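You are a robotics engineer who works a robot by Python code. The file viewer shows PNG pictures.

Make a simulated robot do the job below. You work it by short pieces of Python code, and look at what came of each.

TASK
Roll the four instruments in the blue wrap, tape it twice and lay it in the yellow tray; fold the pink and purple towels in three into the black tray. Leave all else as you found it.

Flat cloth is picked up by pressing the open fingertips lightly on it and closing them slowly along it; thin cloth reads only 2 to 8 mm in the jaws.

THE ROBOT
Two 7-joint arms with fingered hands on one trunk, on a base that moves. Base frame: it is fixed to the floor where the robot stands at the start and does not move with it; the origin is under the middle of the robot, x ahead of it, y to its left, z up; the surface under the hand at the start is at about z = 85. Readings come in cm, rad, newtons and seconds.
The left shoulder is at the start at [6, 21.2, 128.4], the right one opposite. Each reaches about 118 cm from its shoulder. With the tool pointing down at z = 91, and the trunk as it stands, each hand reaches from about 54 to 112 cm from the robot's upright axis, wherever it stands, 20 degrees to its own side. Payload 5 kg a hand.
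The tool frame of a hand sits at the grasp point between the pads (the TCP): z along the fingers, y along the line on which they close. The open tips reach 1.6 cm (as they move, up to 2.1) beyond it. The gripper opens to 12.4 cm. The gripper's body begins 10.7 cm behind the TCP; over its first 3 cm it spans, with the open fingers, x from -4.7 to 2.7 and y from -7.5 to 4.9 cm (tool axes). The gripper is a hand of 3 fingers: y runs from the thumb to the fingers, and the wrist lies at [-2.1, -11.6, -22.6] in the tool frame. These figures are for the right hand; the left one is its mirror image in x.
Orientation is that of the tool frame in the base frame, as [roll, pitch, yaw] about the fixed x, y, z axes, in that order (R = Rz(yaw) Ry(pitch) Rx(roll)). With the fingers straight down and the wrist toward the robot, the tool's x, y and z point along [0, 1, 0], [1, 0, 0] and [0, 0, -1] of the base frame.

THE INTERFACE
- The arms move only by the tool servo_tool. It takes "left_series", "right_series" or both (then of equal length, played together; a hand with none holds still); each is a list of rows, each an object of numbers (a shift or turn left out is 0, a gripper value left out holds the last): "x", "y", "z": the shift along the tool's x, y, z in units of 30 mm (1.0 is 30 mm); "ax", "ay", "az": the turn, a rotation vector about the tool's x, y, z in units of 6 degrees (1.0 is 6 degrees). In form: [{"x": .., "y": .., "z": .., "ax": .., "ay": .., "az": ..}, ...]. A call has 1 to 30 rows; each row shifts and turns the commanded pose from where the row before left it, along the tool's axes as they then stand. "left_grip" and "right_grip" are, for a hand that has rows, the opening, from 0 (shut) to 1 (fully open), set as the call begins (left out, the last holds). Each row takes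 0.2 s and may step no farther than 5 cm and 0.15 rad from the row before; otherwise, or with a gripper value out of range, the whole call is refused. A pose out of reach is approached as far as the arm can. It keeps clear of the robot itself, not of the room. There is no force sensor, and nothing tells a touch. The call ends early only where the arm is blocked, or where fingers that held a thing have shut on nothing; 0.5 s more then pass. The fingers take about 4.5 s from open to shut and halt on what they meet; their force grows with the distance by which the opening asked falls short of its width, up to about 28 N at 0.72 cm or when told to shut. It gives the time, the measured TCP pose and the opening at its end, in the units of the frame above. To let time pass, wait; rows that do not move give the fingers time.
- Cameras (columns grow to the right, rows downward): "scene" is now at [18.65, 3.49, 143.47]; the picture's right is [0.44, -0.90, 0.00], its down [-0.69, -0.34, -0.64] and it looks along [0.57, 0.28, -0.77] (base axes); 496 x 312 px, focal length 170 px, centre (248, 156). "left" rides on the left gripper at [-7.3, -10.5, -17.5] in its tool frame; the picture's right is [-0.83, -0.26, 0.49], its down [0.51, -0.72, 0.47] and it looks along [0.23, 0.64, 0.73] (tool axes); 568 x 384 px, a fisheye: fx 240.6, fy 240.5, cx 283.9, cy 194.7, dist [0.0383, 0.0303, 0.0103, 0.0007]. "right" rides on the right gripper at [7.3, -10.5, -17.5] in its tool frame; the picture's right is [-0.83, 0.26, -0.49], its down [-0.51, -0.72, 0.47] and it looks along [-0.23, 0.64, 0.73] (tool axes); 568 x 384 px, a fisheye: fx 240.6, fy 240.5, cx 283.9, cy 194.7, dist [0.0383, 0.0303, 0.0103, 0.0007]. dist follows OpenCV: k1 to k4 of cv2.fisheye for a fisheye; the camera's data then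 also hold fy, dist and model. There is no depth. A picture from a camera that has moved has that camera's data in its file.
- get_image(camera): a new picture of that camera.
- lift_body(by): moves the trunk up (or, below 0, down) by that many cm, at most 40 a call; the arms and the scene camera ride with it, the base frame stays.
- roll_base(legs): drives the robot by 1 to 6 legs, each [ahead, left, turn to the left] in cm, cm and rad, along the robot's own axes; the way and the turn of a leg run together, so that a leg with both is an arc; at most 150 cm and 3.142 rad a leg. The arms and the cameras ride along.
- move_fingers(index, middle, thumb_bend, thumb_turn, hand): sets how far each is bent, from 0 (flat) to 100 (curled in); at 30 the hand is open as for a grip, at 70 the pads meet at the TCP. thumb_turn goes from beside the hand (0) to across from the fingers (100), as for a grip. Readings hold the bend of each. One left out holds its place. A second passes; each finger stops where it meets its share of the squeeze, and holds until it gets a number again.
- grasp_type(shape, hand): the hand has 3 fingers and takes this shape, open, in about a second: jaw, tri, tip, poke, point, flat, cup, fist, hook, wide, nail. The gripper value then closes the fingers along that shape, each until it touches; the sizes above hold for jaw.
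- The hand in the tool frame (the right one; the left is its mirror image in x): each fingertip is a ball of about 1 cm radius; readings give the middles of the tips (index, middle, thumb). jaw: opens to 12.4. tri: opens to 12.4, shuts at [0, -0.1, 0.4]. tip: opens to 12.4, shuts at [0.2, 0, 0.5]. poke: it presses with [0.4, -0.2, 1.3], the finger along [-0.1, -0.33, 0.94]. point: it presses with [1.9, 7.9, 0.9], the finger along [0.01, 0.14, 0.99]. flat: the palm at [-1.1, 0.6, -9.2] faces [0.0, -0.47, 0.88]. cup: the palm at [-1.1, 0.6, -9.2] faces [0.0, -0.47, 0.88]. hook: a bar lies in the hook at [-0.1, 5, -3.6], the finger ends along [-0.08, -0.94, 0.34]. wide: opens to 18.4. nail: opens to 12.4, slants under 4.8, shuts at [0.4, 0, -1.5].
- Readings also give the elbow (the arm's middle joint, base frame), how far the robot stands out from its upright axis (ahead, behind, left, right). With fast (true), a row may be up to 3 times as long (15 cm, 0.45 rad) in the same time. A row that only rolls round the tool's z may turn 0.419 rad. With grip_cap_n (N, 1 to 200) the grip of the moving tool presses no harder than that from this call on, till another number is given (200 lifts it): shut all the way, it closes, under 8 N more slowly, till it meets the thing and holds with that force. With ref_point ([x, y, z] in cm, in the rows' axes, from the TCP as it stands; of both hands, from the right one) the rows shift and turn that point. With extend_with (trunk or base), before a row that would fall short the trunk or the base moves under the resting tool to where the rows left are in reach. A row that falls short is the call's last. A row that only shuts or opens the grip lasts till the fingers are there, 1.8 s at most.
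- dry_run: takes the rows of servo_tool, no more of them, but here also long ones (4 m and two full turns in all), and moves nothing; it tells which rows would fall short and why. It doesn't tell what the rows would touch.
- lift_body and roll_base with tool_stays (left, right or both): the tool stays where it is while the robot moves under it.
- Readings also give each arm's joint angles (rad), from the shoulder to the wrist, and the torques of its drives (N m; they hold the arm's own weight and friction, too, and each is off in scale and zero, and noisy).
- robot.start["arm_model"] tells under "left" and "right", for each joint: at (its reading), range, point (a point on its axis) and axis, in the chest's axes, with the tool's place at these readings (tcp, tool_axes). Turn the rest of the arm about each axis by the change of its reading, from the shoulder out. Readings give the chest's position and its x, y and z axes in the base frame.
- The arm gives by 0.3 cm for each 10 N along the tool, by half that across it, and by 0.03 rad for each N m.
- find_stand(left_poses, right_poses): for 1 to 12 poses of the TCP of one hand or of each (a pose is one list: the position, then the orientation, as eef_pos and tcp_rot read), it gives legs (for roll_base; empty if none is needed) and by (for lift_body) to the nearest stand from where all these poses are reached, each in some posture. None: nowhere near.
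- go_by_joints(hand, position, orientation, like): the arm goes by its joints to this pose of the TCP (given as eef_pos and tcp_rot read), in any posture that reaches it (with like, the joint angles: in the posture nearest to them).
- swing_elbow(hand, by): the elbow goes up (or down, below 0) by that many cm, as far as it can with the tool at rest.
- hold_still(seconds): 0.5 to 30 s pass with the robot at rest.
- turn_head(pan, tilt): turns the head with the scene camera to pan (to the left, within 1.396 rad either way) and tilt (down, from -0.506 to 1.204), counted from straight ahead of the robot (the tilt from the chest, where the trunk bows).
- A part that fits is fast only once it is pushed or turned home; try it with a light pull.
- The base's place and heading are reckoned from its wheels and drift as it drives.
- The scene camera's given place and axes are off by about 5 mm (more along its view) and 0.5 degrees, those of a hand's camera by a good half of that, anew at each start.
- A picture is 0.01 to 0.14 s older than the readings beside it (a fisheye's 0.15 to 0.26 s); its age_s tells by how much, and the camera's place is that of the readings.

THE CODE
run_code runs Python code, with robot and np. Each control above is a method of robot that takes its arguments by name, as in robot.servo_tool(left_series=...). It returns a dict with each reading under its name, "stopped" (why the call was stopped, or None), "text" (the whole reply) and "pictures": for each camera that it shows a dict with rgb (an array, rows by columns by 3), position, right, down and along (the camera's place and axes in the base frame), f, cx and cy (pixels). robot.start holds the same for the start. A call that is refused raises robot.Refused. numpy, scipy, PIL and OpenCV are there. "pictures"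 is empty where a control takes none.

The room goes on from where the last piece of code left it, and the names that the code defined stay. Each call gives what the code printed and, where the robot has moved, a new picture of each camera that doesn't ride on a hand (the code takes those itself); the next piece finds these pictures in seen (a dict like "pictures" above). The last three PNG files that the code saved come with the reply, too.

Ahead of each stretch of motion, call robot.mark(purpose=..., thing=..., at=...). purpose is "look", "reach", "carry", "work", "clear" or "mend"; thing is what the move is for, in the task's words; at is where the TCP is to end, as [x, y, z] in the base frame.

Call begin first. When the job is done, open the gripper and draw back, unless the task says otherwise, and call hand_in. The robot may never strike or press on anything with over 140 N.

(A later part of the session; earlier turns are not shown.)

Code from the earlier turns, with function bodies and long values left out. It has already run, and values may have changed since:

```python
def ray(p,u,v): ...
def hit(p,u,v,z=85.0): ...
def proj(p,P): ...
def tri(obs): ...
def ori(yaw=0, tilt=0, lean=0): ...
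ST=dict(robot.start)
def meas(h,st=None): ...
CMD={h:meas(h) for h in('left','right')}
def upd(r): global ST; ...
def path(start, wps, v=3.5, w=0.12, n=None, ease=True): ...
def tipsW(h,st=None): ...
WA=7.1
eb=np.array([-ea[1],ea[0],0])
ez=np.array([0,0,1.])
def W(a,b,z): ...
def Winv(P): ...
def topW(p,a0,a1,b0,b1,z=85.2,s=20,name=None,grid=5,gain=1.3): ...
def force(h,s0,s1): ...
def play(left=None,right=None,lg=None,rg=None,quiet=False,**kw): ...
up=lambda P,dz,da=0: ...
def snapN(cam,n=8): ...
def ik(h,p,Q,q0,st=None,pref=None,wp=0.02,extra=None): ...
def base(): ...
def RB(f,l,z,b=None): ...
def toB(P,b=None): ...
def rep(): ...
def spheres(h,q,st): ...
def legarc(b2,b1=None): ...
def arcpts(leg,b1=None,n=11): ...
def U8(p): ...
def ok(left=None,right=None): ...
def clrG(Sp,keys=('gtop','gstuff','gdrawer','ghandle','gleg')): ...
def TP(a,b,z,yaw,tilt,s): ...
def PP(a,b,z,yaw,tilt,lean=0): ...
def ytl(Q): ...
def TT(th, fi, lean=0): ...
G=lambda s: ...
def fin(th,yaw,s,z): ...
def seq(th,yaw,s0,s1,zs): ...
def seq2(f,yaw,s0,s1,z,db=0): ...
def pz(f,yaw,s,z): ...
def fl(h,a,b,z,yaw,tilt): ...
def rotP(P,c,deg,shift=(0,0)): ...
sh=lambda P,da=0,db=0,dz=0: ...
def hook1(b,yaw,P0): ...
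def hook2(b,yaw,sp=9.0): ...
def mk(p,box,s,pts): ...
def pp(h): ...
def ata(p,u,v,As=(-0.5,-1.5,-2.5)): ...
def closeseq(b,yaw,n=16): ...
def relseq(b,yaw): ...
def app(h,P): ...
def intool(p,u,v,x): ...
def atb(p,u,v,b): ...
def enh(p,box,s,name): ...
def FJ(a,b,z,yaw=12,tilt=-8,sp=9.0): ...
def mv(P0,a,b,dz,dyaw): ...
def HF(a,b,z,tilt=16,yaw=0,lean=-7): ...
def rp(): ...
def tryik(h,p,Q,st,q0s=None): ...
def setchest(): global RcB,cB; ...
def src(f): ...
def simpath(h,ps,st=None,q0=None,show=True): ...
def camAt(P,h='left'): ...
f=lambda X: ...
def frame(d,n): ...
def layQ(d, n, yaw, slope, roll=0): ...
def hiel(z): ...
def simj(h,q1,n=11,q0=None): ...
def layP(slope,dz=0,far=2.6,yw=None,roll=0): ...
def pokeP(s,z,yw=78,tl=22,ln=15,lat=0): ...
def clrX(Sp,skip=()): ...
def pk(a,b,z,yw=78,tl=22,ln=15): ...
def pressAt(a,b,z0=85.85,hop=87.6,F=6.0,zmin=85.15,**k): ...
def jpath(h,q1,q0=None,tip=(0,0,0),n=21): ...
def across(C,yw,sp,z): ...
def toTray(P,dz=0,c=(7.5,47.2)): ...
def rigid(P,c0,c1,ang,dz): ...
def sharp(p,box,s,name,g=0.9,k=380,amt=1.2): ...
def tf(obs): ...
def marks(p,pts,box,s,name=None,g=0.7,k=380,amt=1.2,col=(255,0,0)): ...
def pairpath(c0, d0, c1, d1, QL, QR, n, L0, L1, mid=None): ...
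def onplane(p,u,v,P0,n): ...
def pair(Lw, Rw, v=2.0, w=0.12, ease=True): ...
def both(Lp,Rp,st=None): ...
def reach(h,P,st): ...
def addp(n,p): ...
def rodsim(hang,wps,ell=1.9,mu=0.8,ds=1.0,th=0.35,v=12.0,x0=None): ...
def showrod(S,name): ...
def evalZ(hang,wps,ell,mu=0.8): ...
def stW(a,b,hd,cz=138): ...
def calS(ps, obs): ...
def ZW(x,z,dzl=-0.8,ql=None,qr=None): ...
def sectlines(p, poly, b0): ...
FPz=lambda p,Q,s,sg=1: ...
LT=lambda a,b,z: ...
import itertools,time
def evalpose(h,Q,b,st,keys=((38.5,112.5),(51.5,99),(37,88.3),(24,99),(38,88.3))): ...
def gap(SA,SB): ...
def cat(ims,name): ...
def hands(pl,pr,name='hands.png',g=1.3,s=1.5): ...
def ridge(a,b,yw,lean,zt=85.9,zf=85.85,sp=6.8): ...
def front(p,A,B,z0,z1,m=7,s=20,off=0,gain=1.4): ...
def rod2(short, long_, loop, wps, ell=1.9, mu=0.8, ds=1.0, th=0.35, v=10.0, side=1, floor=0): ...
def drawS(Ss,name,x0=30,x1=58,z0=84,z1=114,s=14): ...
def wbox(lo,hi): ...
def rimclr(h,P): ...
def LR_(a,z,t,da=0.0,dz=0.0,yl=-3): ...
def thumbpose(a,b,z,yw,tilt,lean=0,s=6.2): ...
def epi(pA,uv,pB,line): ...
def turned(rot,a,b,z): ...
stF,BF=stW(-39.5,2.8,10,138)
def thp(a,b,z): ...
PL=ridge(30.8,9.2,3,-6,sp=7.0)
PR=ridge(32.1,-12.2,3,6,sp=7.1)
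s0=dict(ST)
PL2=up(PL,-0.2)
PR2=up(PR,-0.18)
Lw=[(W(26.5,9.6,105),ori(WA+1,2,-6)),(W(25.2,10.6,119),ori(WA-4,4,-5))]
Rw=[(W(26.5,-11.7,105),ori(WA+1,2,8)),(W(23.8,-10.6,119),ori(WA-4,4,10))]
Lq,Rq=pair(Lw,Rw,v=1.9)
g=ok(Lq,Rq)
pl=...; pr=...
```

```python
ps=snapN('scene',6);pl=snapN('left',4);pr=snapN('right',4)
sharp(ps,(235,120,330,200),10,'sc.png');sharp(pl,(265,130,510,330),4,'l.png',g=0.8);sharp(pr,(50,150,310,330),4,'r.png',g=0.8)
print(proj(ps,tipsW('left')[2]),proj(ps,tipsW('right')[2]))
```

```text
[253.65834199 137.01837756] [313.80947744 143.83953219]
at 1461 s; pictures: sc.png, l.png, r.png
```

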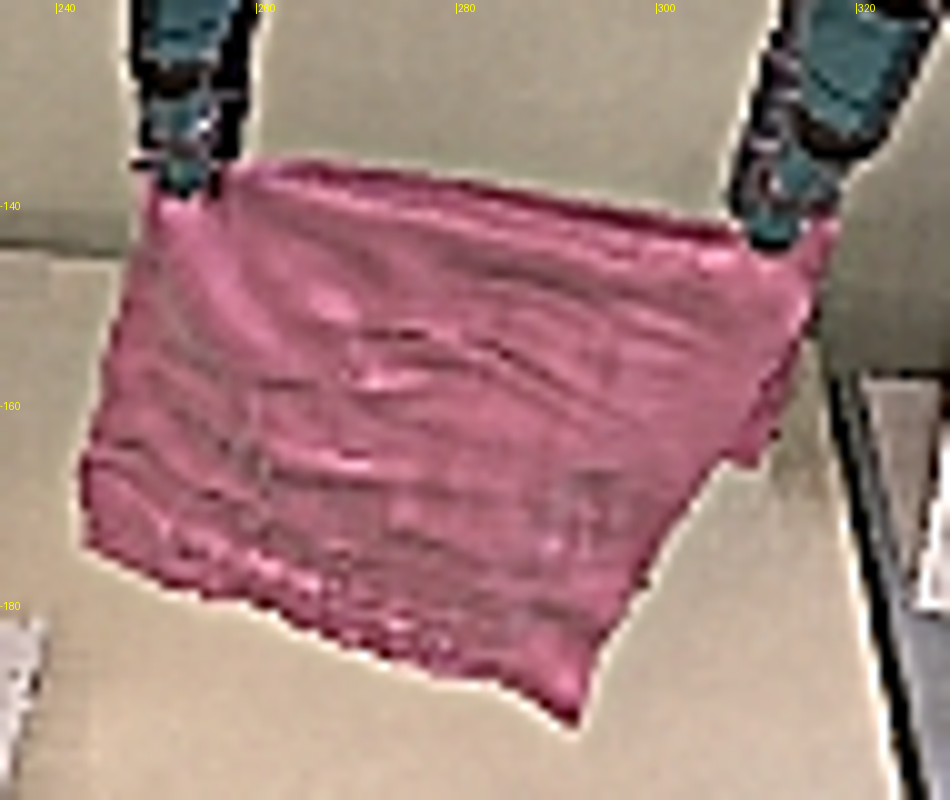

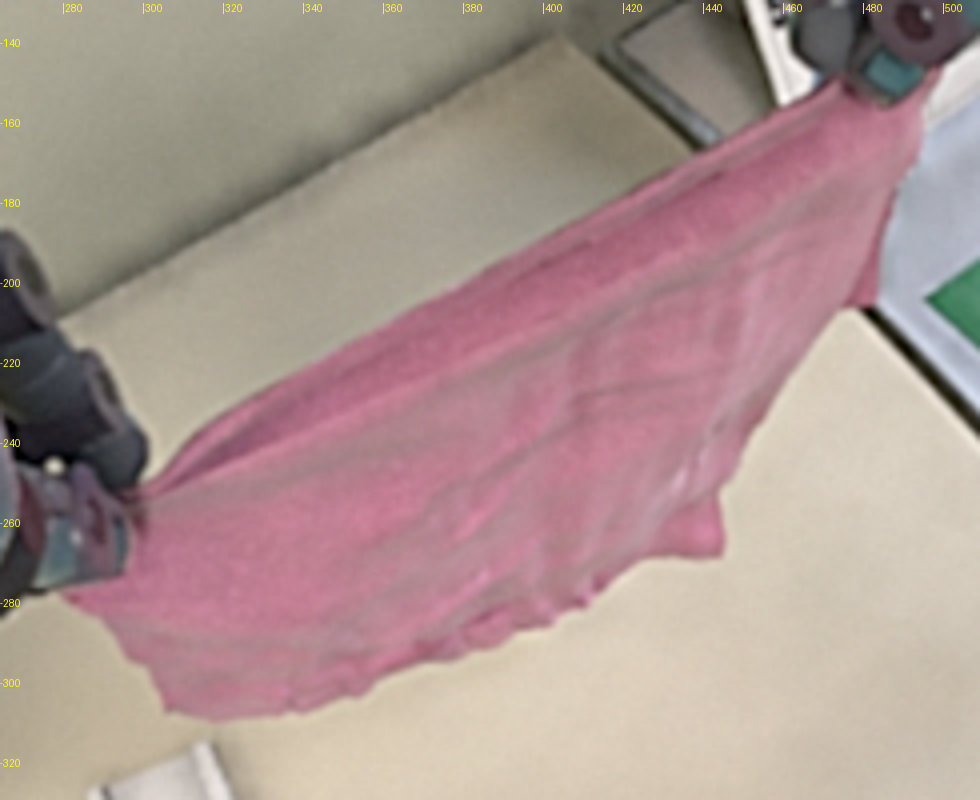

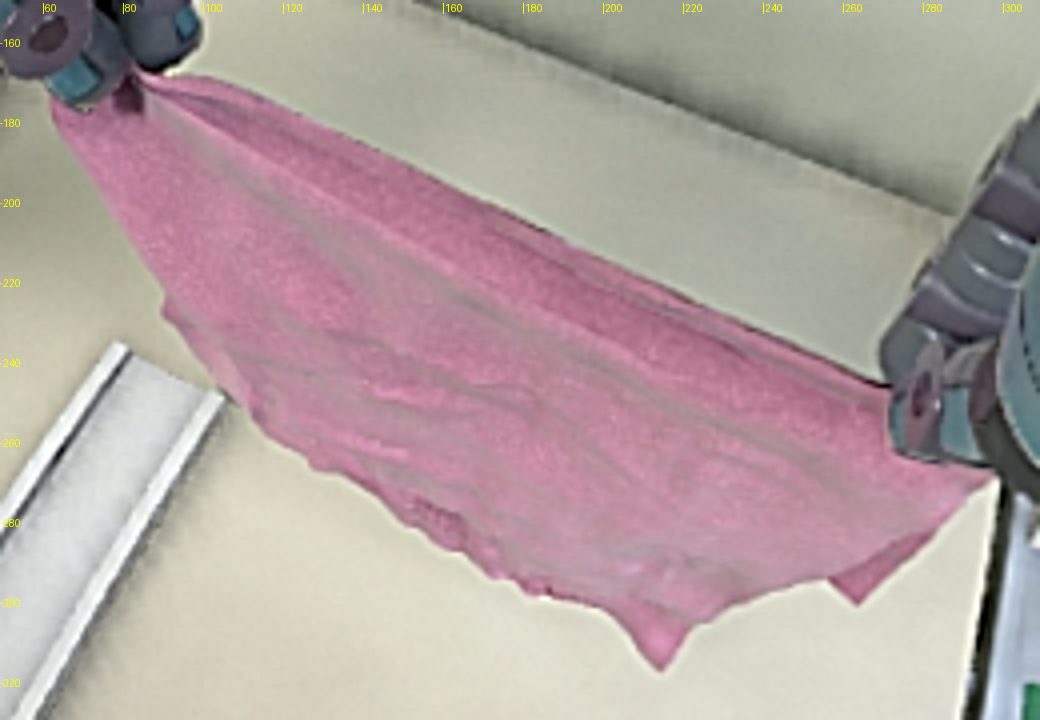

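```python
pc=calS(ps,[(tipsW('left')[2],252.3,136.3),(tipsW('right')[2],311.8,141.6)])
for nm,obs in dict(LL=[(pc,242.7,174),(pl,305.3,307),(pr,115,257.5)],LR=[(pc,292,192.3),(pl,445,267.5),(pr,214.3,317)],SR=[(pc,309.8,166.3),(pl,483,205.5),(pr,263.5,300.3)],kink=[(pc,242.5,165),(pr,89.5,227)],kink2=[(pc,242.5,165),(pl,296,294.5)]).items():
    X,res=tri(obs);print(nm,f(X),res,round(np.linalg.norm(X-meas('left')[0]),1),round(np.linalg.norm(X-meas('right')[0]),1))
print(f(meas('left')[0]),f(meas('right')[0]))
cat([front(U8(pc),meas('left')[0],meas('right')[0],86,125,m=10,s=20,gain=1.4)],'fr.png')
```

```text
LL [25.95 15.56 93.69] [0.69 2.54 3.17] 25.8 36.4
LR [21.73 -7.99 90.  ] [0.04 0.3  0.26] 34.7 29.1
SR [ 22.21 -12.32 107.03] [0.05 0.12 0.16] 26.0 12.2
kink [ 24.21  15.27 102.35] [0.07 0.07] 17.3 30.7
kink2 [28.28 16.64 98.68] [0.57 0.57] 21.5 34.2
[ 25.16  10.62 119.03] [ 23.79 -10.53 118.95]
at 1461 s; pictures: fr.png
```

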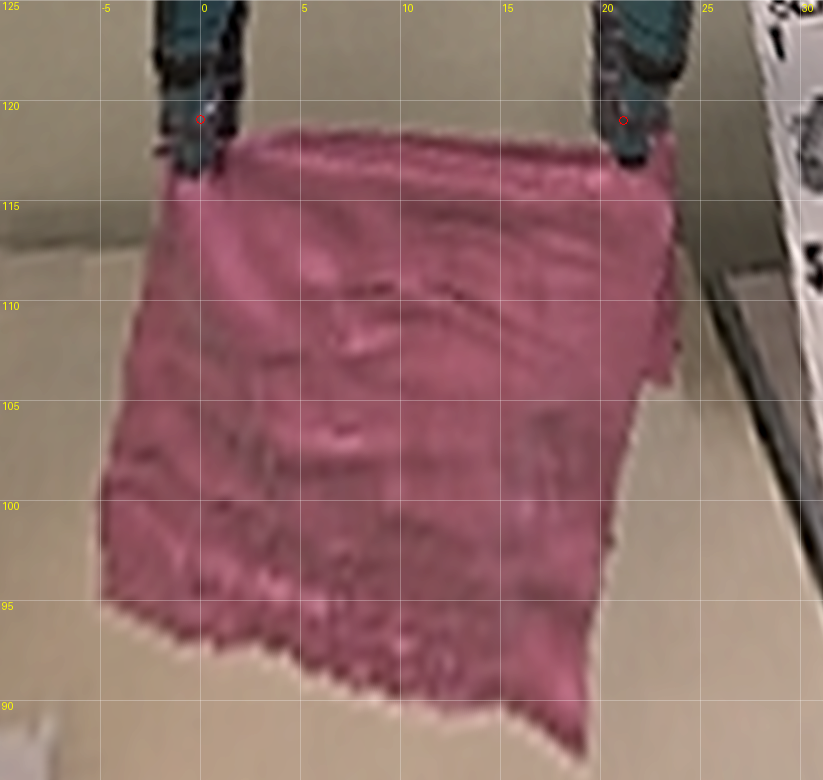

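```python
stT,BT=stW(-24,2.5,33,138)
keys=((38,112),(25,98),(37.5,88.6));keysR=((38,115),(25,101),(40,88.6))
for h,b,ks,lns in(('left',73.8,keys,(-10,0)),('right',52.8,keysR,(10,20))):
    for yw,tl in itertools.product([0,8,16],[0,-10,-20]):
        for ln in lns:
            e,S,qq=evalpose(h,ori(WA+yw,tl,ln),b,stT,ks)
            print(h,(yw,tl,ln),round(e,1),[round(q[3],2) for q in qq],[round(q[5],2) for q in qq],min(clrX(s,skip=('table','btray')) for s in S)[:2])
```

```text
left (0, 0, -10) 0.0 [np.float64(0.91), np.float64(1.25), np.float64(0.64)] [np.float64(-1.16), np.float64(-0.98), np.float64(-0.93)] (14.0, 'ytray')
left (0, 0, 0) 0.0 [np.float64(1.06), np.float64(1.37), np.float64(0.85)] [np.float64(-1.06), np.float64(-0.87), np.float64(-0.79)] (13.8, 'ytray')
left (0, -10, -10) 0.0 [np.float64(0.7), np.float64(1.14), np.float64(0.27)] [np.float64(-1.33), np.float64(-1.17), np.float64(-1.09)] (13.7, 'wall')
left (0, -10, 0) 0.0 [np.float64(0.89), np.float64(1.28), np.float64(0.67)] [np.float64(-1.24), np.float64(-1.06), np.float64(-0.96)] (13.7, 'wall')
left (0, -20, -10) 2.5 [np.float64(0.23), np.float64(1.0), np.float64(0.16)] [np.float64(-1.47), np.float64(-1.37), np.float64(-1.13)] (12.0, 'wall')
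left (0, -20, 0) 0.0 [np.float64(0.65), np.float64(1.16), np.float64(0.22)] [np.float64(-1.39), np.float64(-1.25), np.float64(-1.1)] (12.0, 'wall')
left (8, 0, -10) 0.0 [np.float64(1.01), np.float64(1.32), np.float64(0.77)] [np.float64(-1.09), np.float64(-0.89), np.float64(-0.83)] (13.9, 'ytray')
left (8, 0, 0) 0.0 [np.float64(1.12), np.float64(1.42), np.float64(0.92)] [np.float64(-1.02), np.float64(-0.82), np.float64(-0.73)] (13.8, 'ytray')
left (8, -10, -10) 0.0 [np.float64(0.8), np.float64(1.2), np.float64(0.51)] [np.float64(-1.27), np.float64(-1.1), np.float64(-1.02)] (13.9, 'wall')
left (8, -10, 0) 0.0 [np.float64(0.94), np.float64(1.31), np.float64(0.73)] [np.float64(-1.21), np.float64(-1.03), np.float64(-0.93)] (13.7, 'wall')
left (8, -20, -10) 1.7 [np.float64(0.46), np.float64(1.05), np.float64(0.16)] [np.float64(-1.44), np.float64(-1.31), np.float64(-1.11)] (12.4, 'wall')
left (8, -20, 0) 0.0 [np.float64(0.69), np.float64(1.18), np.float64(0.37)] [np.float64(-1.38), np.float64(-1.23), np.float64(-1.09)] (12.2, 'wall')
left (16, 0, -10) 0.0 [np.float64(1.08), np.float64(1.38), np.float64(0.87)] [np.float64(-1.02), np.float64(-0.82), np.float64(-0.75)] (13.9, 'ytray')
left (16, 0, 0) 0.0 [np.float64(1.16), np.float64(1.46), np.float64(0.97)] [np.float64(-1.0), np.float64(-0.81), np.float64(-0.7)] (13.8, 'ytray')
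left (16, -10, -10) 0.0 [np.float64(0.88), np.float64(1.25), np.float64(0.64)] [np.float64(-1.22), np.float64(-1.05), np.float64(-0.96)] (14.1, 'wall')
left (16, -10, 0) 0.0 [np.float64(0.98), np.float64(1.34), np.float64(0.79)] [np.float64(-1.19), np.float64(-1.02), np.float64(-0.9)] (13.8, 'wall')
left (16, -20, -10) 0.8 [np.float64(0.58), np.float64(1.1), np.float64(0.16)] [np.float64(-1.4), np.float64(-1.26), np.float64(-1.08)] (12.9, 'wall')
left (16, -20, 0) 0.0 [np.float64(0.73), np.float64(1.2), np.float64(0.45)] [np.float64(-1.37), np.float64(-1.23), np.float64(-1.08)] (12.4, 'wall')
right (0, 0, 10) 0.0 [np.float64(1.47), np.float64(1.62), np.float64(1.25)] [np.float64(-1.82), np.float64(-1.85), np.float64(-1.43)] (12.8, 'wall')
right (0, 0, 20) 0.0 [np.float64(1.58), np.float64(1.72), np.float64(1.34)] [np.float64(-1.73), np.float64(-1.74), np.float64(-1.32)] (12.8, 'wall')
right (0, -10, 10) 0.0 [np.float64(1.4), np.float64(1.59), np.float64(1.18)] [np.float64(-1.77), np.float64(-1.78), np.float64(-1.39)] (11.7, 'wall')
right (0, -10, 20) 0.0 [np.float64(1.52), np.float64(1.69), np.float64(1.29)] [np.float64(-1.68), np.float64(-1.67), np.float64(-1.27)] (11.7, 'wall')
right (0, -20, 10) 0.0 [np.float64(1.31), np.float64(1.53), np.float64(1.09)] [np.float64(-1.71), np.float64(-1.69), np.float64(-1.34)] (10.0, 'wall')
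right (0, -20, 20) 0.0 [np.float64(1.43), np.float64(1.64), np.float64(1.21)] [np.float64(-1.61), np.float64(-1.57), np.float64(-1.22)] (10.0, 'wall')
right (8, 0, 10) 0.0 [np.float64(1.5), np.float64(1.65), np.float64(1.28)] [np.float64(-1.74), np.float64(-1.76), np.float64(-1.35)] (12.7, 'wall')
right (8, 0, 20) 0.0 [np.float64(1.59), np.float64(1.74), np.float64(1.35)] [np.float64(-1.64), np.float64(-1.64), np.float64(-1.22)] (12.6, 'wall')
right (8, -10, 10) 0.0 [np.float64(1.41), np.float64(1.6), np.float64(1.19)] [np.float64(-1.7), np.float64(-1.7), np.float64(-1.32)] (11.5, 'wall')
right (8, -10, 20) 0.0 [np.float64(1.51), np.float64(1.69), np.float64(1.28)] [np.float64(-1.6), np.float64(-1.58), np.float64(-1.19)] (11.3, 'wall')
right (8, -20, 10) 0.0 [np.float64(1.3), np.float64(1.53), np.float64(1.07)] [np.float64(-1.66), np.float64(-1.62), np.float64(-1.29)] (9.6, 'wall')
right (8, -20, 20) 0.0 [np.float64(1.41), np.float64(1.62), np.float64(1.17)] [np.float64(-1.54), np.float64(-1.49), np.float64(-1.16)] (9.4, 'wall')
right (16, 0, 10) 0.0 [np.float64(1.52), np.float64(1.68), np.float64(1.29)] [np.float64(-1.65), np.float64(-1.67), np.float64(-1.26)] (12.7, 'wall')
right (16, 0, 20) 0.0 [np.float64(1.6), np.float64(1.75), np.float64(1.36)] [np.float64(-1.55), np.float64(-1.55), np.float64(-1.13)] (12.4, 'wall')
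right (16, -10, 10) 0.0 [np.float64(1.41), np.float64(1.61), np.float64(1.19)] [np.float64(-1.63), np.float64(-1.62), np.float64(-1.25)] (11.2, 'wall')
right (16, -10, 20) 0.0 [np.float64(1.5), np.float64(1.69), np.float64(1.26)] [np.float64(-1.52), np.float64(-1.49), np.float64(-1.12)] (10.7, 'wall')
right (16, -20, 10) 0.0 [np.float64(1.28), np.float64(1.52), np.float64(1.05)] [np.float64(-1.6), np.float64(-1.56), np.float64(-1.24)] (9.4, 'wall')
right (16, -20, 20) 0.0 [np.float64(1.37), np.float64(1.6), np.float64(1.13)] [np.float64(-1.48), np.float64(-1.42), np.float64(-1.12)] (8.9, 'wall')
at 1461 s; pictures: none, as the robot has not moved
```

```python
Lw=[(W(25.2,10.45,120.0),ori(WA-6,4,-5))];Rw=[(W(23.8,-10.45,123.4),ori(WA-6,4,12))]
Lq,Rq=pair(Lw,Rw,v=1.4);print(np.linalg.norm(Lw[0][0]-Rw[0][0]),np.linalg.norm(CMD['left'][0]-CMD['right'][0]))
robot.mark(purpose='carry',thing='pink towel',at=list(Lw[0][0]))
play(Lq,Rq,quiet=True)
leg=legarc(BT)
robot.mark(purpose='carry',thing='pink towel',at=list(W(33,35,120)))
r=robot.roll_base(legs=[leg]);upd(r);print(r['stopped']);rep();print(f(np.r_[base()[:2],0]),np.degrees(base()[2])-WA)
for h in('left','right'):print(h,f(meas(h)[0]),ytl(meas(h)[1]))
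time.sleep(1)
ps=snapN('scene',6);pl=snapN('left',4);pr=snapN('right',4);hands(pl,pr)
pc=calS(ps,[(tipsW('left')[2],*(proj(ps,tipsW('left')[2])-[1.4,0.8])),(tipsW('right')[2],*(proj(ps,tipsW('right')[2])-[2,2.2]))])
cat([front(U8(pc),meas('left')[0],meas('right')[0],88,127,m=8,s=18,gain=1.4),topW(U8(pl),18,57,40,86,86,18,None,gain=2.4)],'fr.png')
```

```text
21.220980184713426 21.246176126540977
None
chest [-1.300e+00  1.000e-01  1.381e+02] bow 7.0 out [71.0, 26.0, 52.0, 72.0] travel [-56.2, 0.1] base (27.08, -7.09, 0.706)
   left tcp [ 78.8  33.5 120. ] elbow [ 31.  52. 124.] q [1.307, 0.532, -1.028, 1.993, 0.815, -1.546, 0.976]
   right tcp [ 88.5  15.  123.4] elbow [ 86. -40. 136.] q [1.59, 1.143, -1.293, 2.241, 0.986, -1.41, 1.438]
[-24.15   2.12   0.  ] 32.85082033623612
left [ 32.52  35.48 120.01] (np.float64(17.7), np.float64(3.9), np.float64(-5.1))
right [ 39.66  15.87 123.41] (np.float64(17.7), np.float64(4.0), np.float64(12.1))
at 1468 s; pictures: scene, hands.png, fr.png
```

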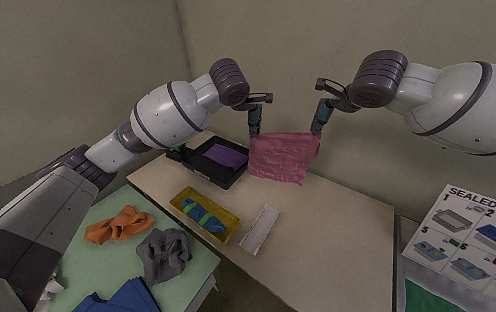

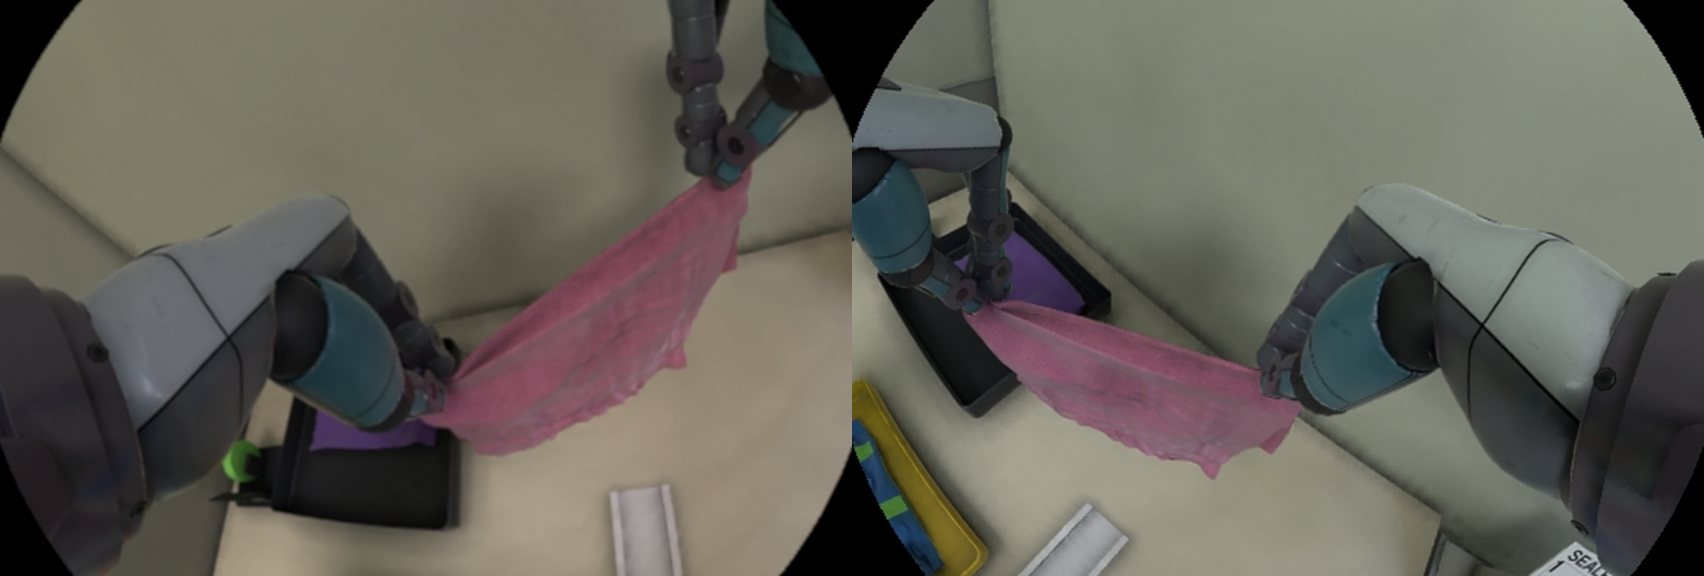

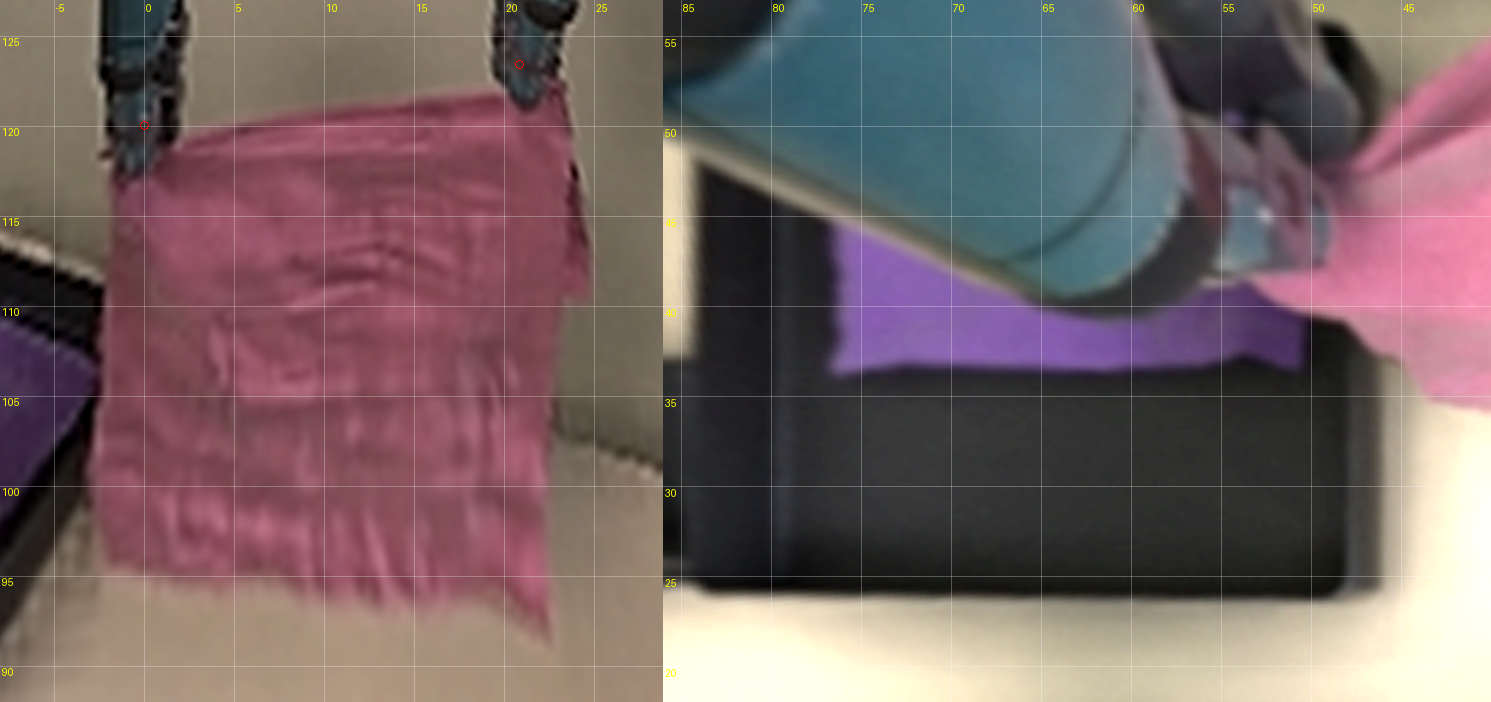

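```python
bL,bR,dZ=74.2,53.35,3.7
def PK(a,z,t,da=0.0,dz=dZ,yl=6): return (W(a,bL,z),ori(WA+yl,t,-1)),(W(a+da,bR,z+dz),ori(WA+2,t,17))
w1=((W(36,56,120),ori(WA+12,2,-3)),(W(39.6,35.5,123.5),ori(WA+10,2,14)));w2=PK(40.5,117,-4)
Lq,Rq=pair([w1[0],w2[0]],[w1[1],w2[1]],v=1.9);both(Lq,Rq);print(np.round([np.linalg.norm(a[0]-b[0]) for a,b in zip(Lq,Rq)],1))
ext=[PK(36.7,109.5,-6),PK(25.7,98.4,-8),PK(36.2,89,-6,3.5,0.7)]
L2,R2=pair([w1[0],w2[0]]+[e[0] for e in ext],[w1[1],w2[1]]+[e[1] for e in ext],v=3.2);both(L2,R2);g=ok(L2,R2);print(g)
for e in ext[1:]:print(rimclr('left',e[0]),rimclr('right',e[1]))
if g:
    robot.mark(purpose='carry',thing='pink towel',at=list(w2[0][0]))
    play(Lq,Rq,quiet=True);time.sleep(1.5)
    ps=snapN('scene',6);pl=snapN('left',4);pr=snapN('right',4);hands(pl,pr,g=1.5)
    sharp(ps,(160,90,280,200),8,'sc.png')
```

```text
left err [0. 0.] q [ 1.47  0.5  -0.95  0.92  1.21 -1.27 -0.17] elbow [-10.  61. 130.] clr (11.9, 'wall', 13) (11.9, 'wall', 13)
right err [0. 0.] q [ 1.62  0.31 -1.36  1.46  0.87 -1.52  1.72] elbow [ 33.   1. 135.] clr (11.8, 'wall', 13) (11.8, 'wall', 13)
between hands 5.3 rows 25
[21.1 21.1 21.1 21.1 21.1 21.1 21.1 21.1 21.1 21.1 21.1 21.1 21.1 21.1
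 21.1 21.1 21.1 21.1 21.1 21.1 21.1 21.1 21.2 21.2 21.2]
left err [0. 0.] q [ 1.17  0.5  -0.98  0.85  1.19 -0.97 -0.28] elbow [-14.  58. 118.] clr (-1.0, 'btray', 12) (-1.0, 'btray', 12)
right err [0. 0.] q [ 1.31  0.27 -1.54  1.3   0.64 -1.18  1.84] elbow [ 30.   1. 120.] clr (-0.4, 'btray', 12) (-0.4, 'btray', 12)
between hands 5.3 rows 30
True
{'near': (8.6, 12), 'far': (23.9, 13), 'rgt': (26.5, 12), 'lft': (9.5, 12), 'disp': (6.1, 12), 'roll': (15.0, 12)} {'near': (12.2, 12), 'far': (25.9, 13), 'rgt': (13.0, 12), 'lft': (27.8, 12), 'disp': (27.8, 12), 'roll': (14.2, 12)}
{'near': (6.9, 14), 'far': (10.4, 13), 'rgt': (22.7, 18), 'lft': (2.7, 12), 'disp': (2.7, 15), 'roll': (15.4, 7)} {'near': (10.2, 14), 'far': (7.5, 13), 'rgt': (3.2, 12), 'lft': (24.2, 12), 'disp': (26.8, 18), 'roll': (18.5, 14)}
at 1474 s; pictures: scene, hands.png, sc.png
```

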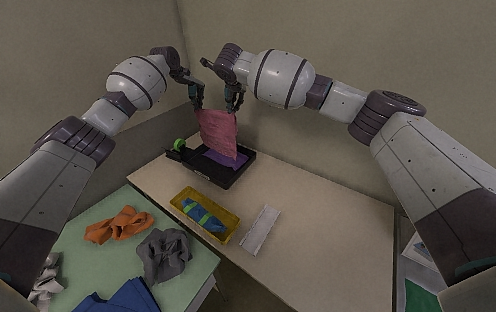

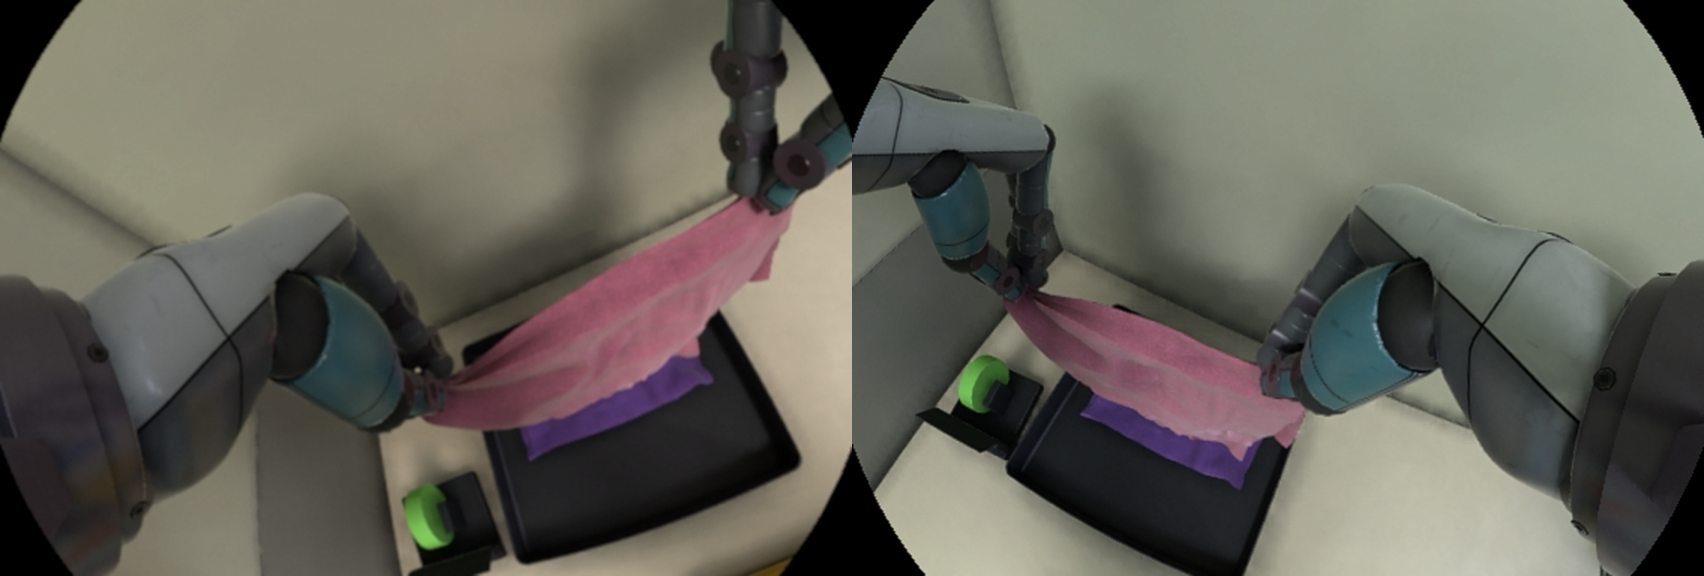

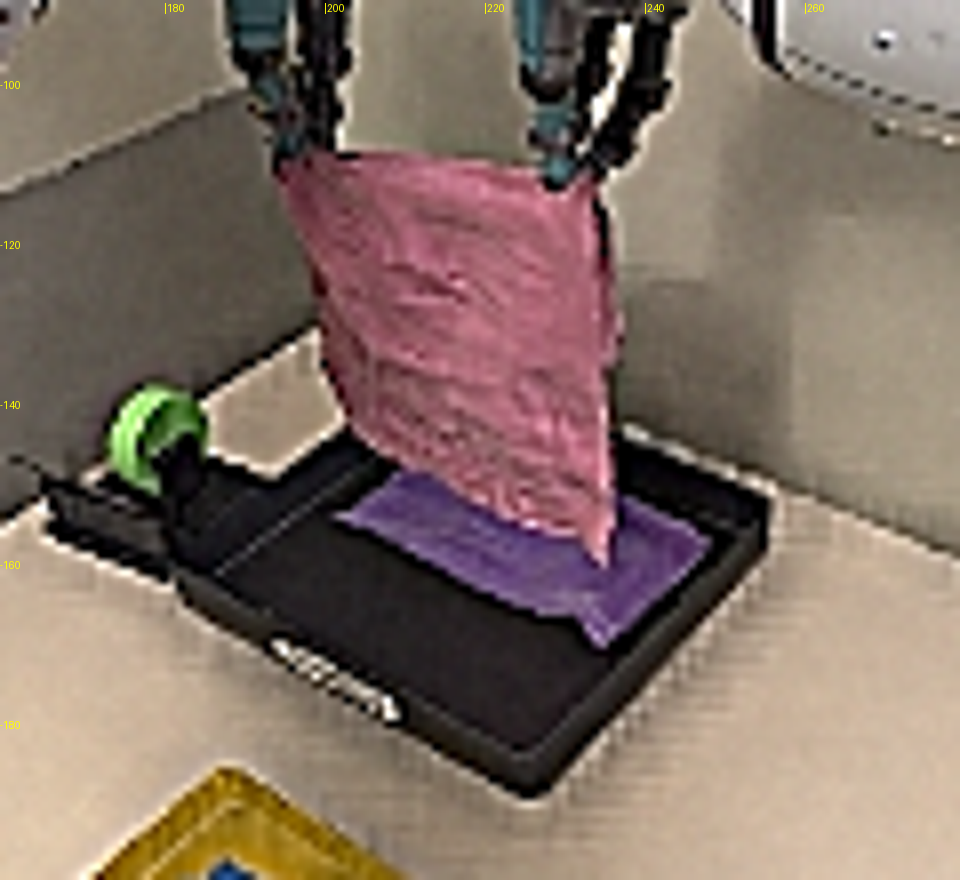

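```python
sharp(pl,(265,120,540,320),4,'l.png',g=0.8);sharp(pr,(90,180,320,335),4,'r.png',g=0.8)
print(proj(ps,tipsW('left')[2]),proj(ps,tipsW('right')[2]),f(pl['position']),f(pr['position']))
```

```text
[196.04241937 108.06728165] [230.02952578 111.65355324] [ 32.07  66.1  135.32] [ 31.03  54.65 140.21]
at 1474 s; pictures: l.png, r.png
```

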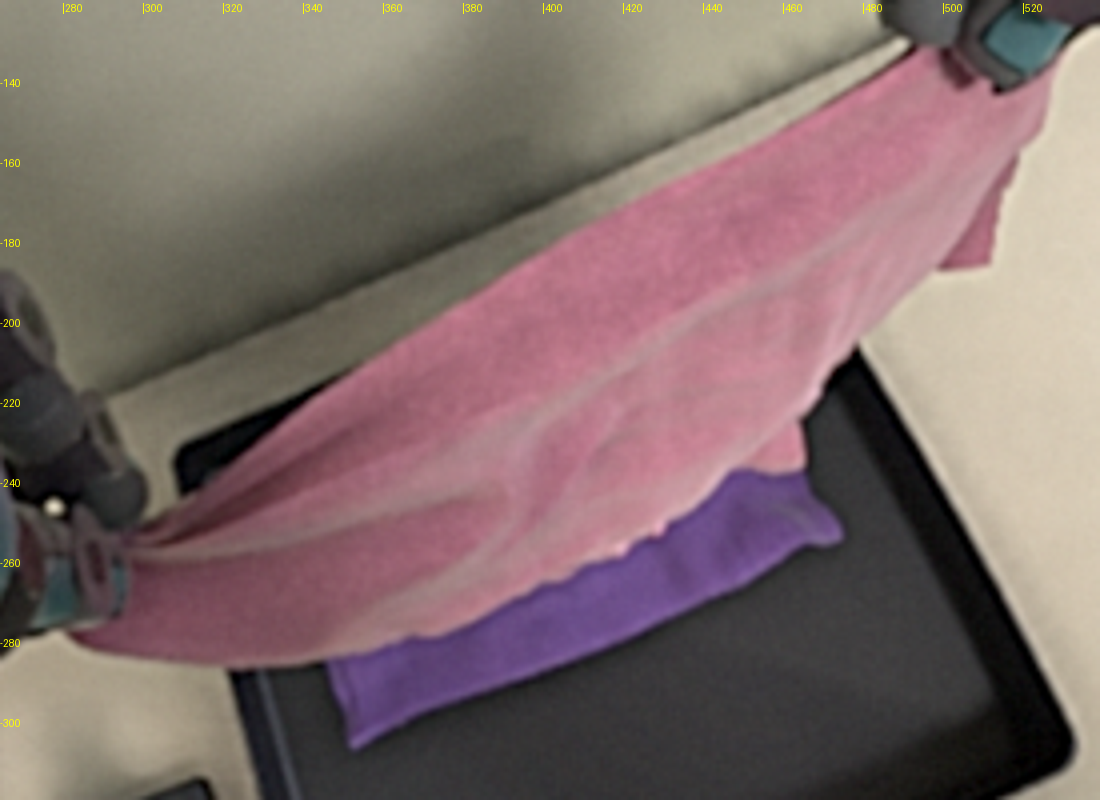

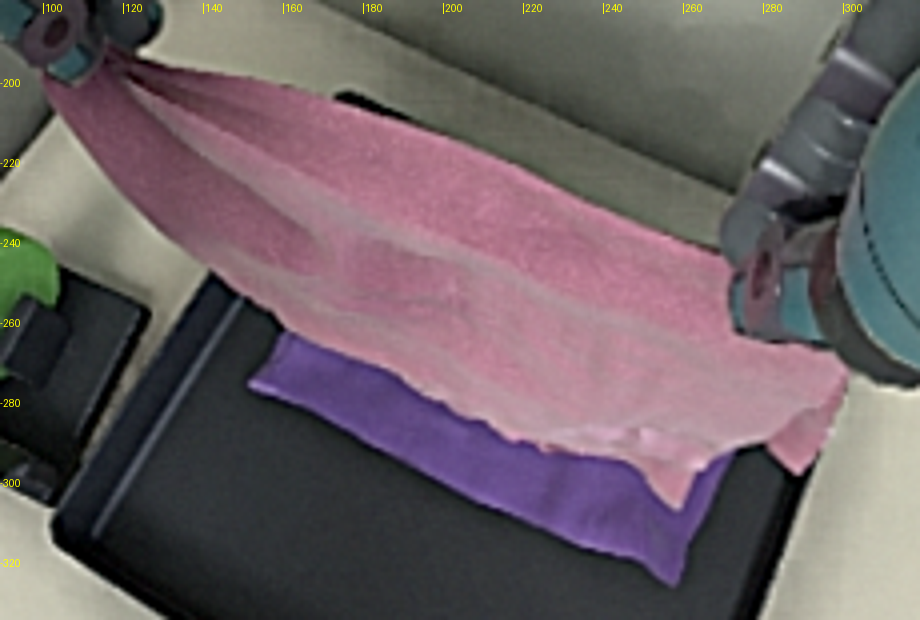

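```python
pc=calS(ps,[(tipsW('left')[2],195.6,107.3),(tipsW('right')[2],229,110.5),(W(36.4,76.7,86),201.5,154),(W(36.5,50.6,86),235,170.5)])
for nm,obs in dict(LR=[(pl,465.5,237),(pr,259,306.5),(pc,235,161)],SR=[(pl,512,185),(pr,289,298),(pc,236.5,134.5)],mid=[(pl,429,253),(pr,226,292)]).items():
    X,res=tri(obs);print(nm,f(X),res)
for u,v in[(203,142.5),(199.5,134),(212,148.5)]:
    d=ray(pc,u,v);o=pc['position'];print((u,v),[f(o+d*((W(0,b,0)-o)@eb)/(d@eb)) for b in((74.5,76,77.5) if u<210 else (66,68,70))])
print([f(hit(pl,u,v,92)) for u,v in[(345,285),(375,278),(405,263)]],[f(hit(pr,u,v,92)) for u,v in[(160,261),(190,274)]])
```

```text
LR [39.24 51.96 90.44] [0.04 0.26 0.3 ]
SR [ 38.96  49.75 108.88] [0.17 0.17 0.13]
mid [39.54 59.06 90.07] [0.01 0.01]
(203, 142.5) [array([38.44, 74.5 , 94.86]), array([39.64, 76.  , 93.48]), array([40.84, 77.5 , 92.11])]
(199.5, 134) [array([ 37.47,  74.5 , 101.46]), array([ 38.65,  76.  , 100.23]), array([39.83, 77.5 , 99.  ])]
(212, 148.5) [array([36.75, 66.  , 95.08]), array([38.53, 68.  , 92.98]), array([40.31, 70.  , 90.88])]
[array([39.55, 75.03, 92.  ]), array([38.85, 69.57, 92.  ]), array([39.3 , 63.81, 92.  ])] [array([38.8, 73.8, 92. ]), array([39.33, 66.93, 92.  ])]
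at 1474 s; pictures: none, as the robot has not moved
```

```python
bl,br,dz=12.2,-8.5,4.6
def VK(a,z,t,da=0.0,dz=dz): return (W(a,bl,z),ori(WA+2,t,-5)),(W(a+da,br,z+dz),ori(WA+2,t,12))
mid=((W(35,44,117),ori(WA+12,0,-3)),(W(38,23.5,121.5),ori(WA+10,0,14)))
ks=[mid,VK(22,113.5,2),VK(21.5,109.6,2),VK(24.5,108.2,4),VK(36.5,98.4,8,0.8,4.4),VK(42.5,92,12,2.6,3.2),VK(45.3,88.2,14,4.5,0.4)]
Lq,Rq=pair([k[0] for k in ks],[k[1] for k in ks],v=2.2);both(Lq,Rq);print(ok(Lq,Rq),np.round([np.linalg.norm(a[0]-b[0]) for a,b in zip(Lq,Rq)],1))
c=dict(CMD);P=[ridge(34,12.2,0,-6,sp=5.2),ridge(34,-8.5,0,6,sp=5.2)]
both(Lq+path(Lq[-1],[P[0]],n=6),Rq+path(Rq[-1],[P[1]],n=6))
```

```text
left err [0. 0.] q [ 1.    0.15 -1.39  1.55  0.22 -0.97  1.03] elbow [ -6.  44. 108.] clr (9.2, 'wall', 13) (3.1, 'table', 12)
right err [8.331 0.336] q [ 0.19 -0.06  0.64  2.02  0.16 -1.16 -0.03] elbow [ -8. -11.  90.] clr (1.0, 'ntab', 4) (0.2, 'table', 4)
between hands 4.8 rows 56
right hand would fall short: row 13, 14, 15, 16, 17, 18, 19, 20, 21, 22, 23, 24 (row 13: joint 4 at its end (1 is at the shoulder); short by 0.5 cm and 0.0 rad; another posture of the arm reaches the last pose; with extend_with the robot looks for a place from which the rows are in reach)

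False [21.2 21.2 21.1 21.1 21.1 21.1 21.1 21.1 21.1 21.1 21.1 21.1 21.1 21.1
 21.2 21.2 21.2 21.3 21.3 21.3 21.3 21.2 21.2 21.2 21.2 21.2 21.2 21.2
 21.2 21.2 21.2 21.2 21.2 21.2 21.2 21.2 21.2 21.2 21.2 21.2 21.2 21.2
 21.2 21.2 21.2 21.2 21.2 21.2 21.1 21.1 21.1 21.1 21.1 21.1 21.1 21.2]
left err [0. 0.] q [ 1.    0.26 -1.43  1.75  0.45 -1.14  0.97] elbow [ -9.  48. 108.] clr (5.6, 'rack', 14) (1.3, 'table', 12)
right err [8.331 0.336] q [ 0.01 -0.19  0.57  2.27  0.02 -1.42 -0.02] elbow [-18. -10.  90.] clr (1.0, 'ntab', 4) (0.2, 'table', 4)
between hands 3.3 rows 62
at 1474 s; pictures: scene
```

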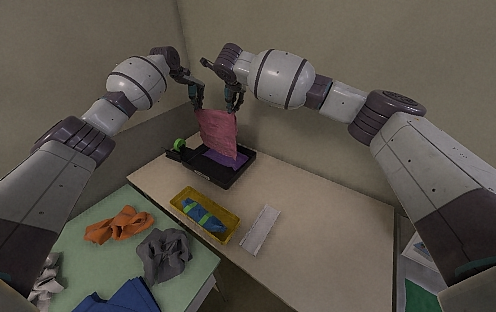

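```python
def VK(a,z,t,da=0.0,dz=dz): return (W(a,bl,z),ori(WA+2,t,-5)),(W(a+da,br,z+dz),ori(WA+2,t,12))
mid=((W(36,44,117),ori(WA+12,-4,-3)),(W(39,23.5,121.5),ori(WA+10,-4,14)))
ks=[mid,VK(24.5,114,-16),VK(24,109.8,-16),VK(27,108.4,-10),VK(39,98.4,6,0.8,4.4),VK(44.6,92,14,2.6,3.2),VK(47,88.3,18,4.5,0.4)]
Lq,Rq=pair([k[0] for k in ks],[k[1] for k in ks],v=2.2);both(Lq,Rq);print(ok(Lq,Rq))
P=[ridge(36,12.2,0,-6,sp=5.2),ridge(36,-8.5,0,6,sp=5.2)]
both(Lq+path(Lq[-1],[P[0]],n=6),Rq+path(Rq[-1],[P[1]],n=6))
q=np.array(ST['right_joint angles']);o=[]
for P_ in Rq:
    q=ik('right',P_[0],P_[1],q,st=ST)[0];o.append(q[3])
print(np.round(o,2))
```

```text
left err [0. 0.] q [ 0.99  0.13 -1.39  1.52  0.13 -0.91  1.07] elbow [ -6.  43. 107.] clr (8.0, 'wall', 13) (3.2, 'table', 12)
right err [3.247 0.131] q [ 0.39  1.36 -0.88  2.   -0.05 -0.91  1.95] elbow [ 18. -51. 126.] clr (3.4, 'wall', 13) (3.4, 'wall', 13)
between hands 4.5 rows 56
right hand would fall short: row 16, 17, 18, 19, 20, 21, 22 (row 16: joint 4 at its end (1 is at the shoulder); short by 1.1 cm and 0.0 rad; another posture of the arm reaches the last pose; with extend_with the robot looks for a place from which the rows are in reach)

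False
left err [0. 0.] q [ 1.02  0.24 -1.43  1.7   0.47 -1.11  0.95] elbow [ -8.  47. 109.] clr (6.2, 'rack', 14) (1.3, 'table', 12)
right err [3.247 0.131] q [ 0.36  1.41 -0.94  2.24  0.24 -1.1   1.83] elbow [ 17. -52. 128.] clr (3.4, 'wall', 13) (1.3, 'table', 12)
between hands 3.3 rows 62
[1.48 1.53 1.58 1.62 1.67 1.71 1.76 1.8  1.84 1.88 1.92 1.96 1.99 2.03
 2.06 2.1  2.13 2.16 2.2  2.23 2.27 2.31 2.35 2.39 2.42 2.45 2.45 2.45
 2.45 2.45 2.45 2.45 2.45 2.45 2.45 2.45 2.45 2.45 2.45 2.45 2.45 2.45
 2.45 2.44 2.41 2.38 2.34 2.31 2.27 2.23 2.19 2.15 2.1  2.06 2.02 2.  ]
at 1474 s; pictures: scene
```

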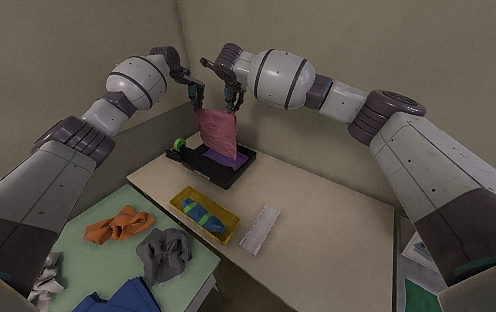

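```python
Lw=[(W(36,62,120),ori(WA+14,2,-3))];Rw=[(W(41.5,42.1,124.5),ori(WA+14,2,14))]
L0w=up(CMD['left'],2.6);R0w=up(CMD['right'],3.0)
Lq,Rq=pair([sh(L0w,0,-2),Lw[0]],[sh(R0w,0,-2),Rw[0]],v=1.9);both(Lq,Rq);print(np.round([np.linalg.norm(a[0]-b[0]) for a,b in zip(Lq,Rq)],1))
robot.mark(purpose='mend',thing='pink towel',at=list(Lw[0][0]))
play(Lq,Rq,quiet=True)
leg=legarc(BF);b0=base();mc=99
for Bq in arcpts(leg,n=5):
    for h in('left','right'):
        S=spheres(h,np.array(ST[h+'_joint angles']),ST)[0].copy()
        loc=np.array([toB(s[:3],b0) for s in S]);S[:,:3]=[RB(*l,Bq) for l in loc];mc=min(mc,clrX(S)[0])
print('clear',mc)
if mc>5:
    r=robot.roll_base(legs=[leg]);upd(r);print(r['stopped']);rep();print(f(np.r_[base()[:2],0]),np.degrees(base()[2])-WA)
    for h in('left','right'):print(h,f(meas(h)[0]),ytl(meas(h)[1]))
```

```text
left err [0. 0.] q [ 1.34  0.66 -0.92  1.51  1.05 -1.31  0.37] elbow [-18.  64. 126.] clr (11.8, 'wall', 13) (11.8, 'wall', 13)
right err [0. 0.] q [ 1.64  0.57 -1.35  1.75  0.9  -1.5   1.55] elbow [ 36. -11. 137.] clr (11.3, 'wall', 13) (11.3, 'wall', 13)
between hands 5.9 rows 10
[21.2 21.2 21.2 21.2 21.2 21.1 21.  21.  21.1 21.1]
clear 11.2
None
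chest [ -1.4   0.4 138.1] bow 6.8 out [89.0, 26.0, 58.0, 52.0] travel [-56.3, 0.0] base (11.63, -8.93, 0.306)
   left tcp [ 85.3  33.2 120.2] elbow [ 34.  49. 127.] q [1.358, 0.67, -0.951, 1.51, 1.065, -1.297, 0.375]
   right tcp [ 85.4  12.6 124.6] elbow [ 66. -37. 137.] q [1.641, 0.564, -1.344, 1.749, 0.897, -1.501, 1.548]
[-39.71   2.34   0.  ] 9.932508531003192
left [ 38.9   34.37 120.18] (np.float64(-9.0), np.float64(1.8), np.float64(-2.7))
right [ 36.3   13.93 124.58] (np.float64(-8.8), np.float64(2.0), np.float64(14.1))
at 1480 s; pictures: scene
```

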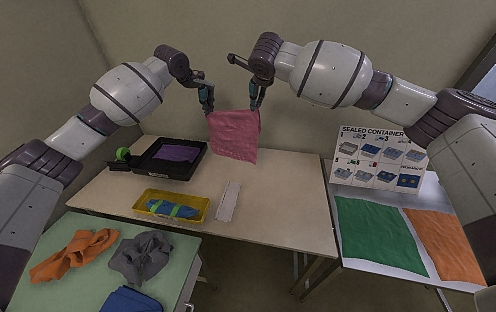

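```python
bl,br=9.5,-11.2
def VK(a,z,t,da=0.0,dz=4.6): return (W(a,bl,z),ori(WA+0,t,-5)),(W(a+da,br,z+dz),ori(WA+0,t,12))
mid=((W(25,16,117),ori(WA-2,0,-4)),(W(24.5,-4.7,121.6),ori(WA-2,0,13)))
ks=[mid,VK(19,112,-6),VK(19,109.6,-6),VK(23,108.3,-2),VK(36,97.6,8,0.5,4.5),VK(40.5,92,14,2.6,3.6),VK(43,88.3,18,4.5,0.5)]
Lq,Rq=pair([k[0] for k in ks],[k[1] for k in ks],v=2.1);both(Lq,Rq);g=ok(Lq,Rq);print(g,np.round([np.linalg.norm(a[0]-b[0]) for a,b in zip(Lq,Rq)],1))
if g:
    robot.mark(purpose='mend',thing='pink towel',at=list(ks[1][0][0]))
    Lq,Rq=pair([k[0] for k in ks[:2]],[k[1] for k in ks[:2]],v=2.1);play(Lq,Rq,quiet=True)
    Lq,Rq=pair([k[0] for k in ks[2:]],[k[1] for k in ks[2:]],v=1.6)
    robot.mark(purpose='mend',thing='pink towel',at=list(ks[-1][0][0]))
    play(Lq,Rq,quiet=True)
    ps=snapN('scene',5);pl=snapN('left',3);pr=snapN('right',3);hands(pl,pr)
    cat([topW(U8(p),10,56,-21,17,85.3,16,None,gain=1.5) for p in(pl,ps,pr)],'top.png')
```

```text
left err [0. 0.] q [ 1.02  0.33 -1.23  1.37  0.16 -0.87  1.14] elbow [ -8.  42. 110.] clr (11.2, 'rack', 16) (3.2, 'table', 12)
right err [0. 0.] q [ 1.11  0.85 -1.39  1.49  0.23 -0.69  1.54] elbow [ -1. -46. 120.] clr (7.2, 'sign', 15) (3.6, 'table', 12)
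between hands 4.6 rows 41
True [21.1 21.1 21.1 21.1 21.1 21.1 21.1 21.2 21.2 21.2 21.2 21.2 21.2 21.2
 21.2 21.2 21.2 21.2 21.2 21.2 21.2 21.2 21.2 21.2 21.2 21.2 21.2 21.2
 21.2 21.2 21.2 21.2 21.2 21.2 21.2 21.2 21.1 21.1 21.1 21.2 21.2]
at 1494 s; pictures: scene, hands.png, top.png
```

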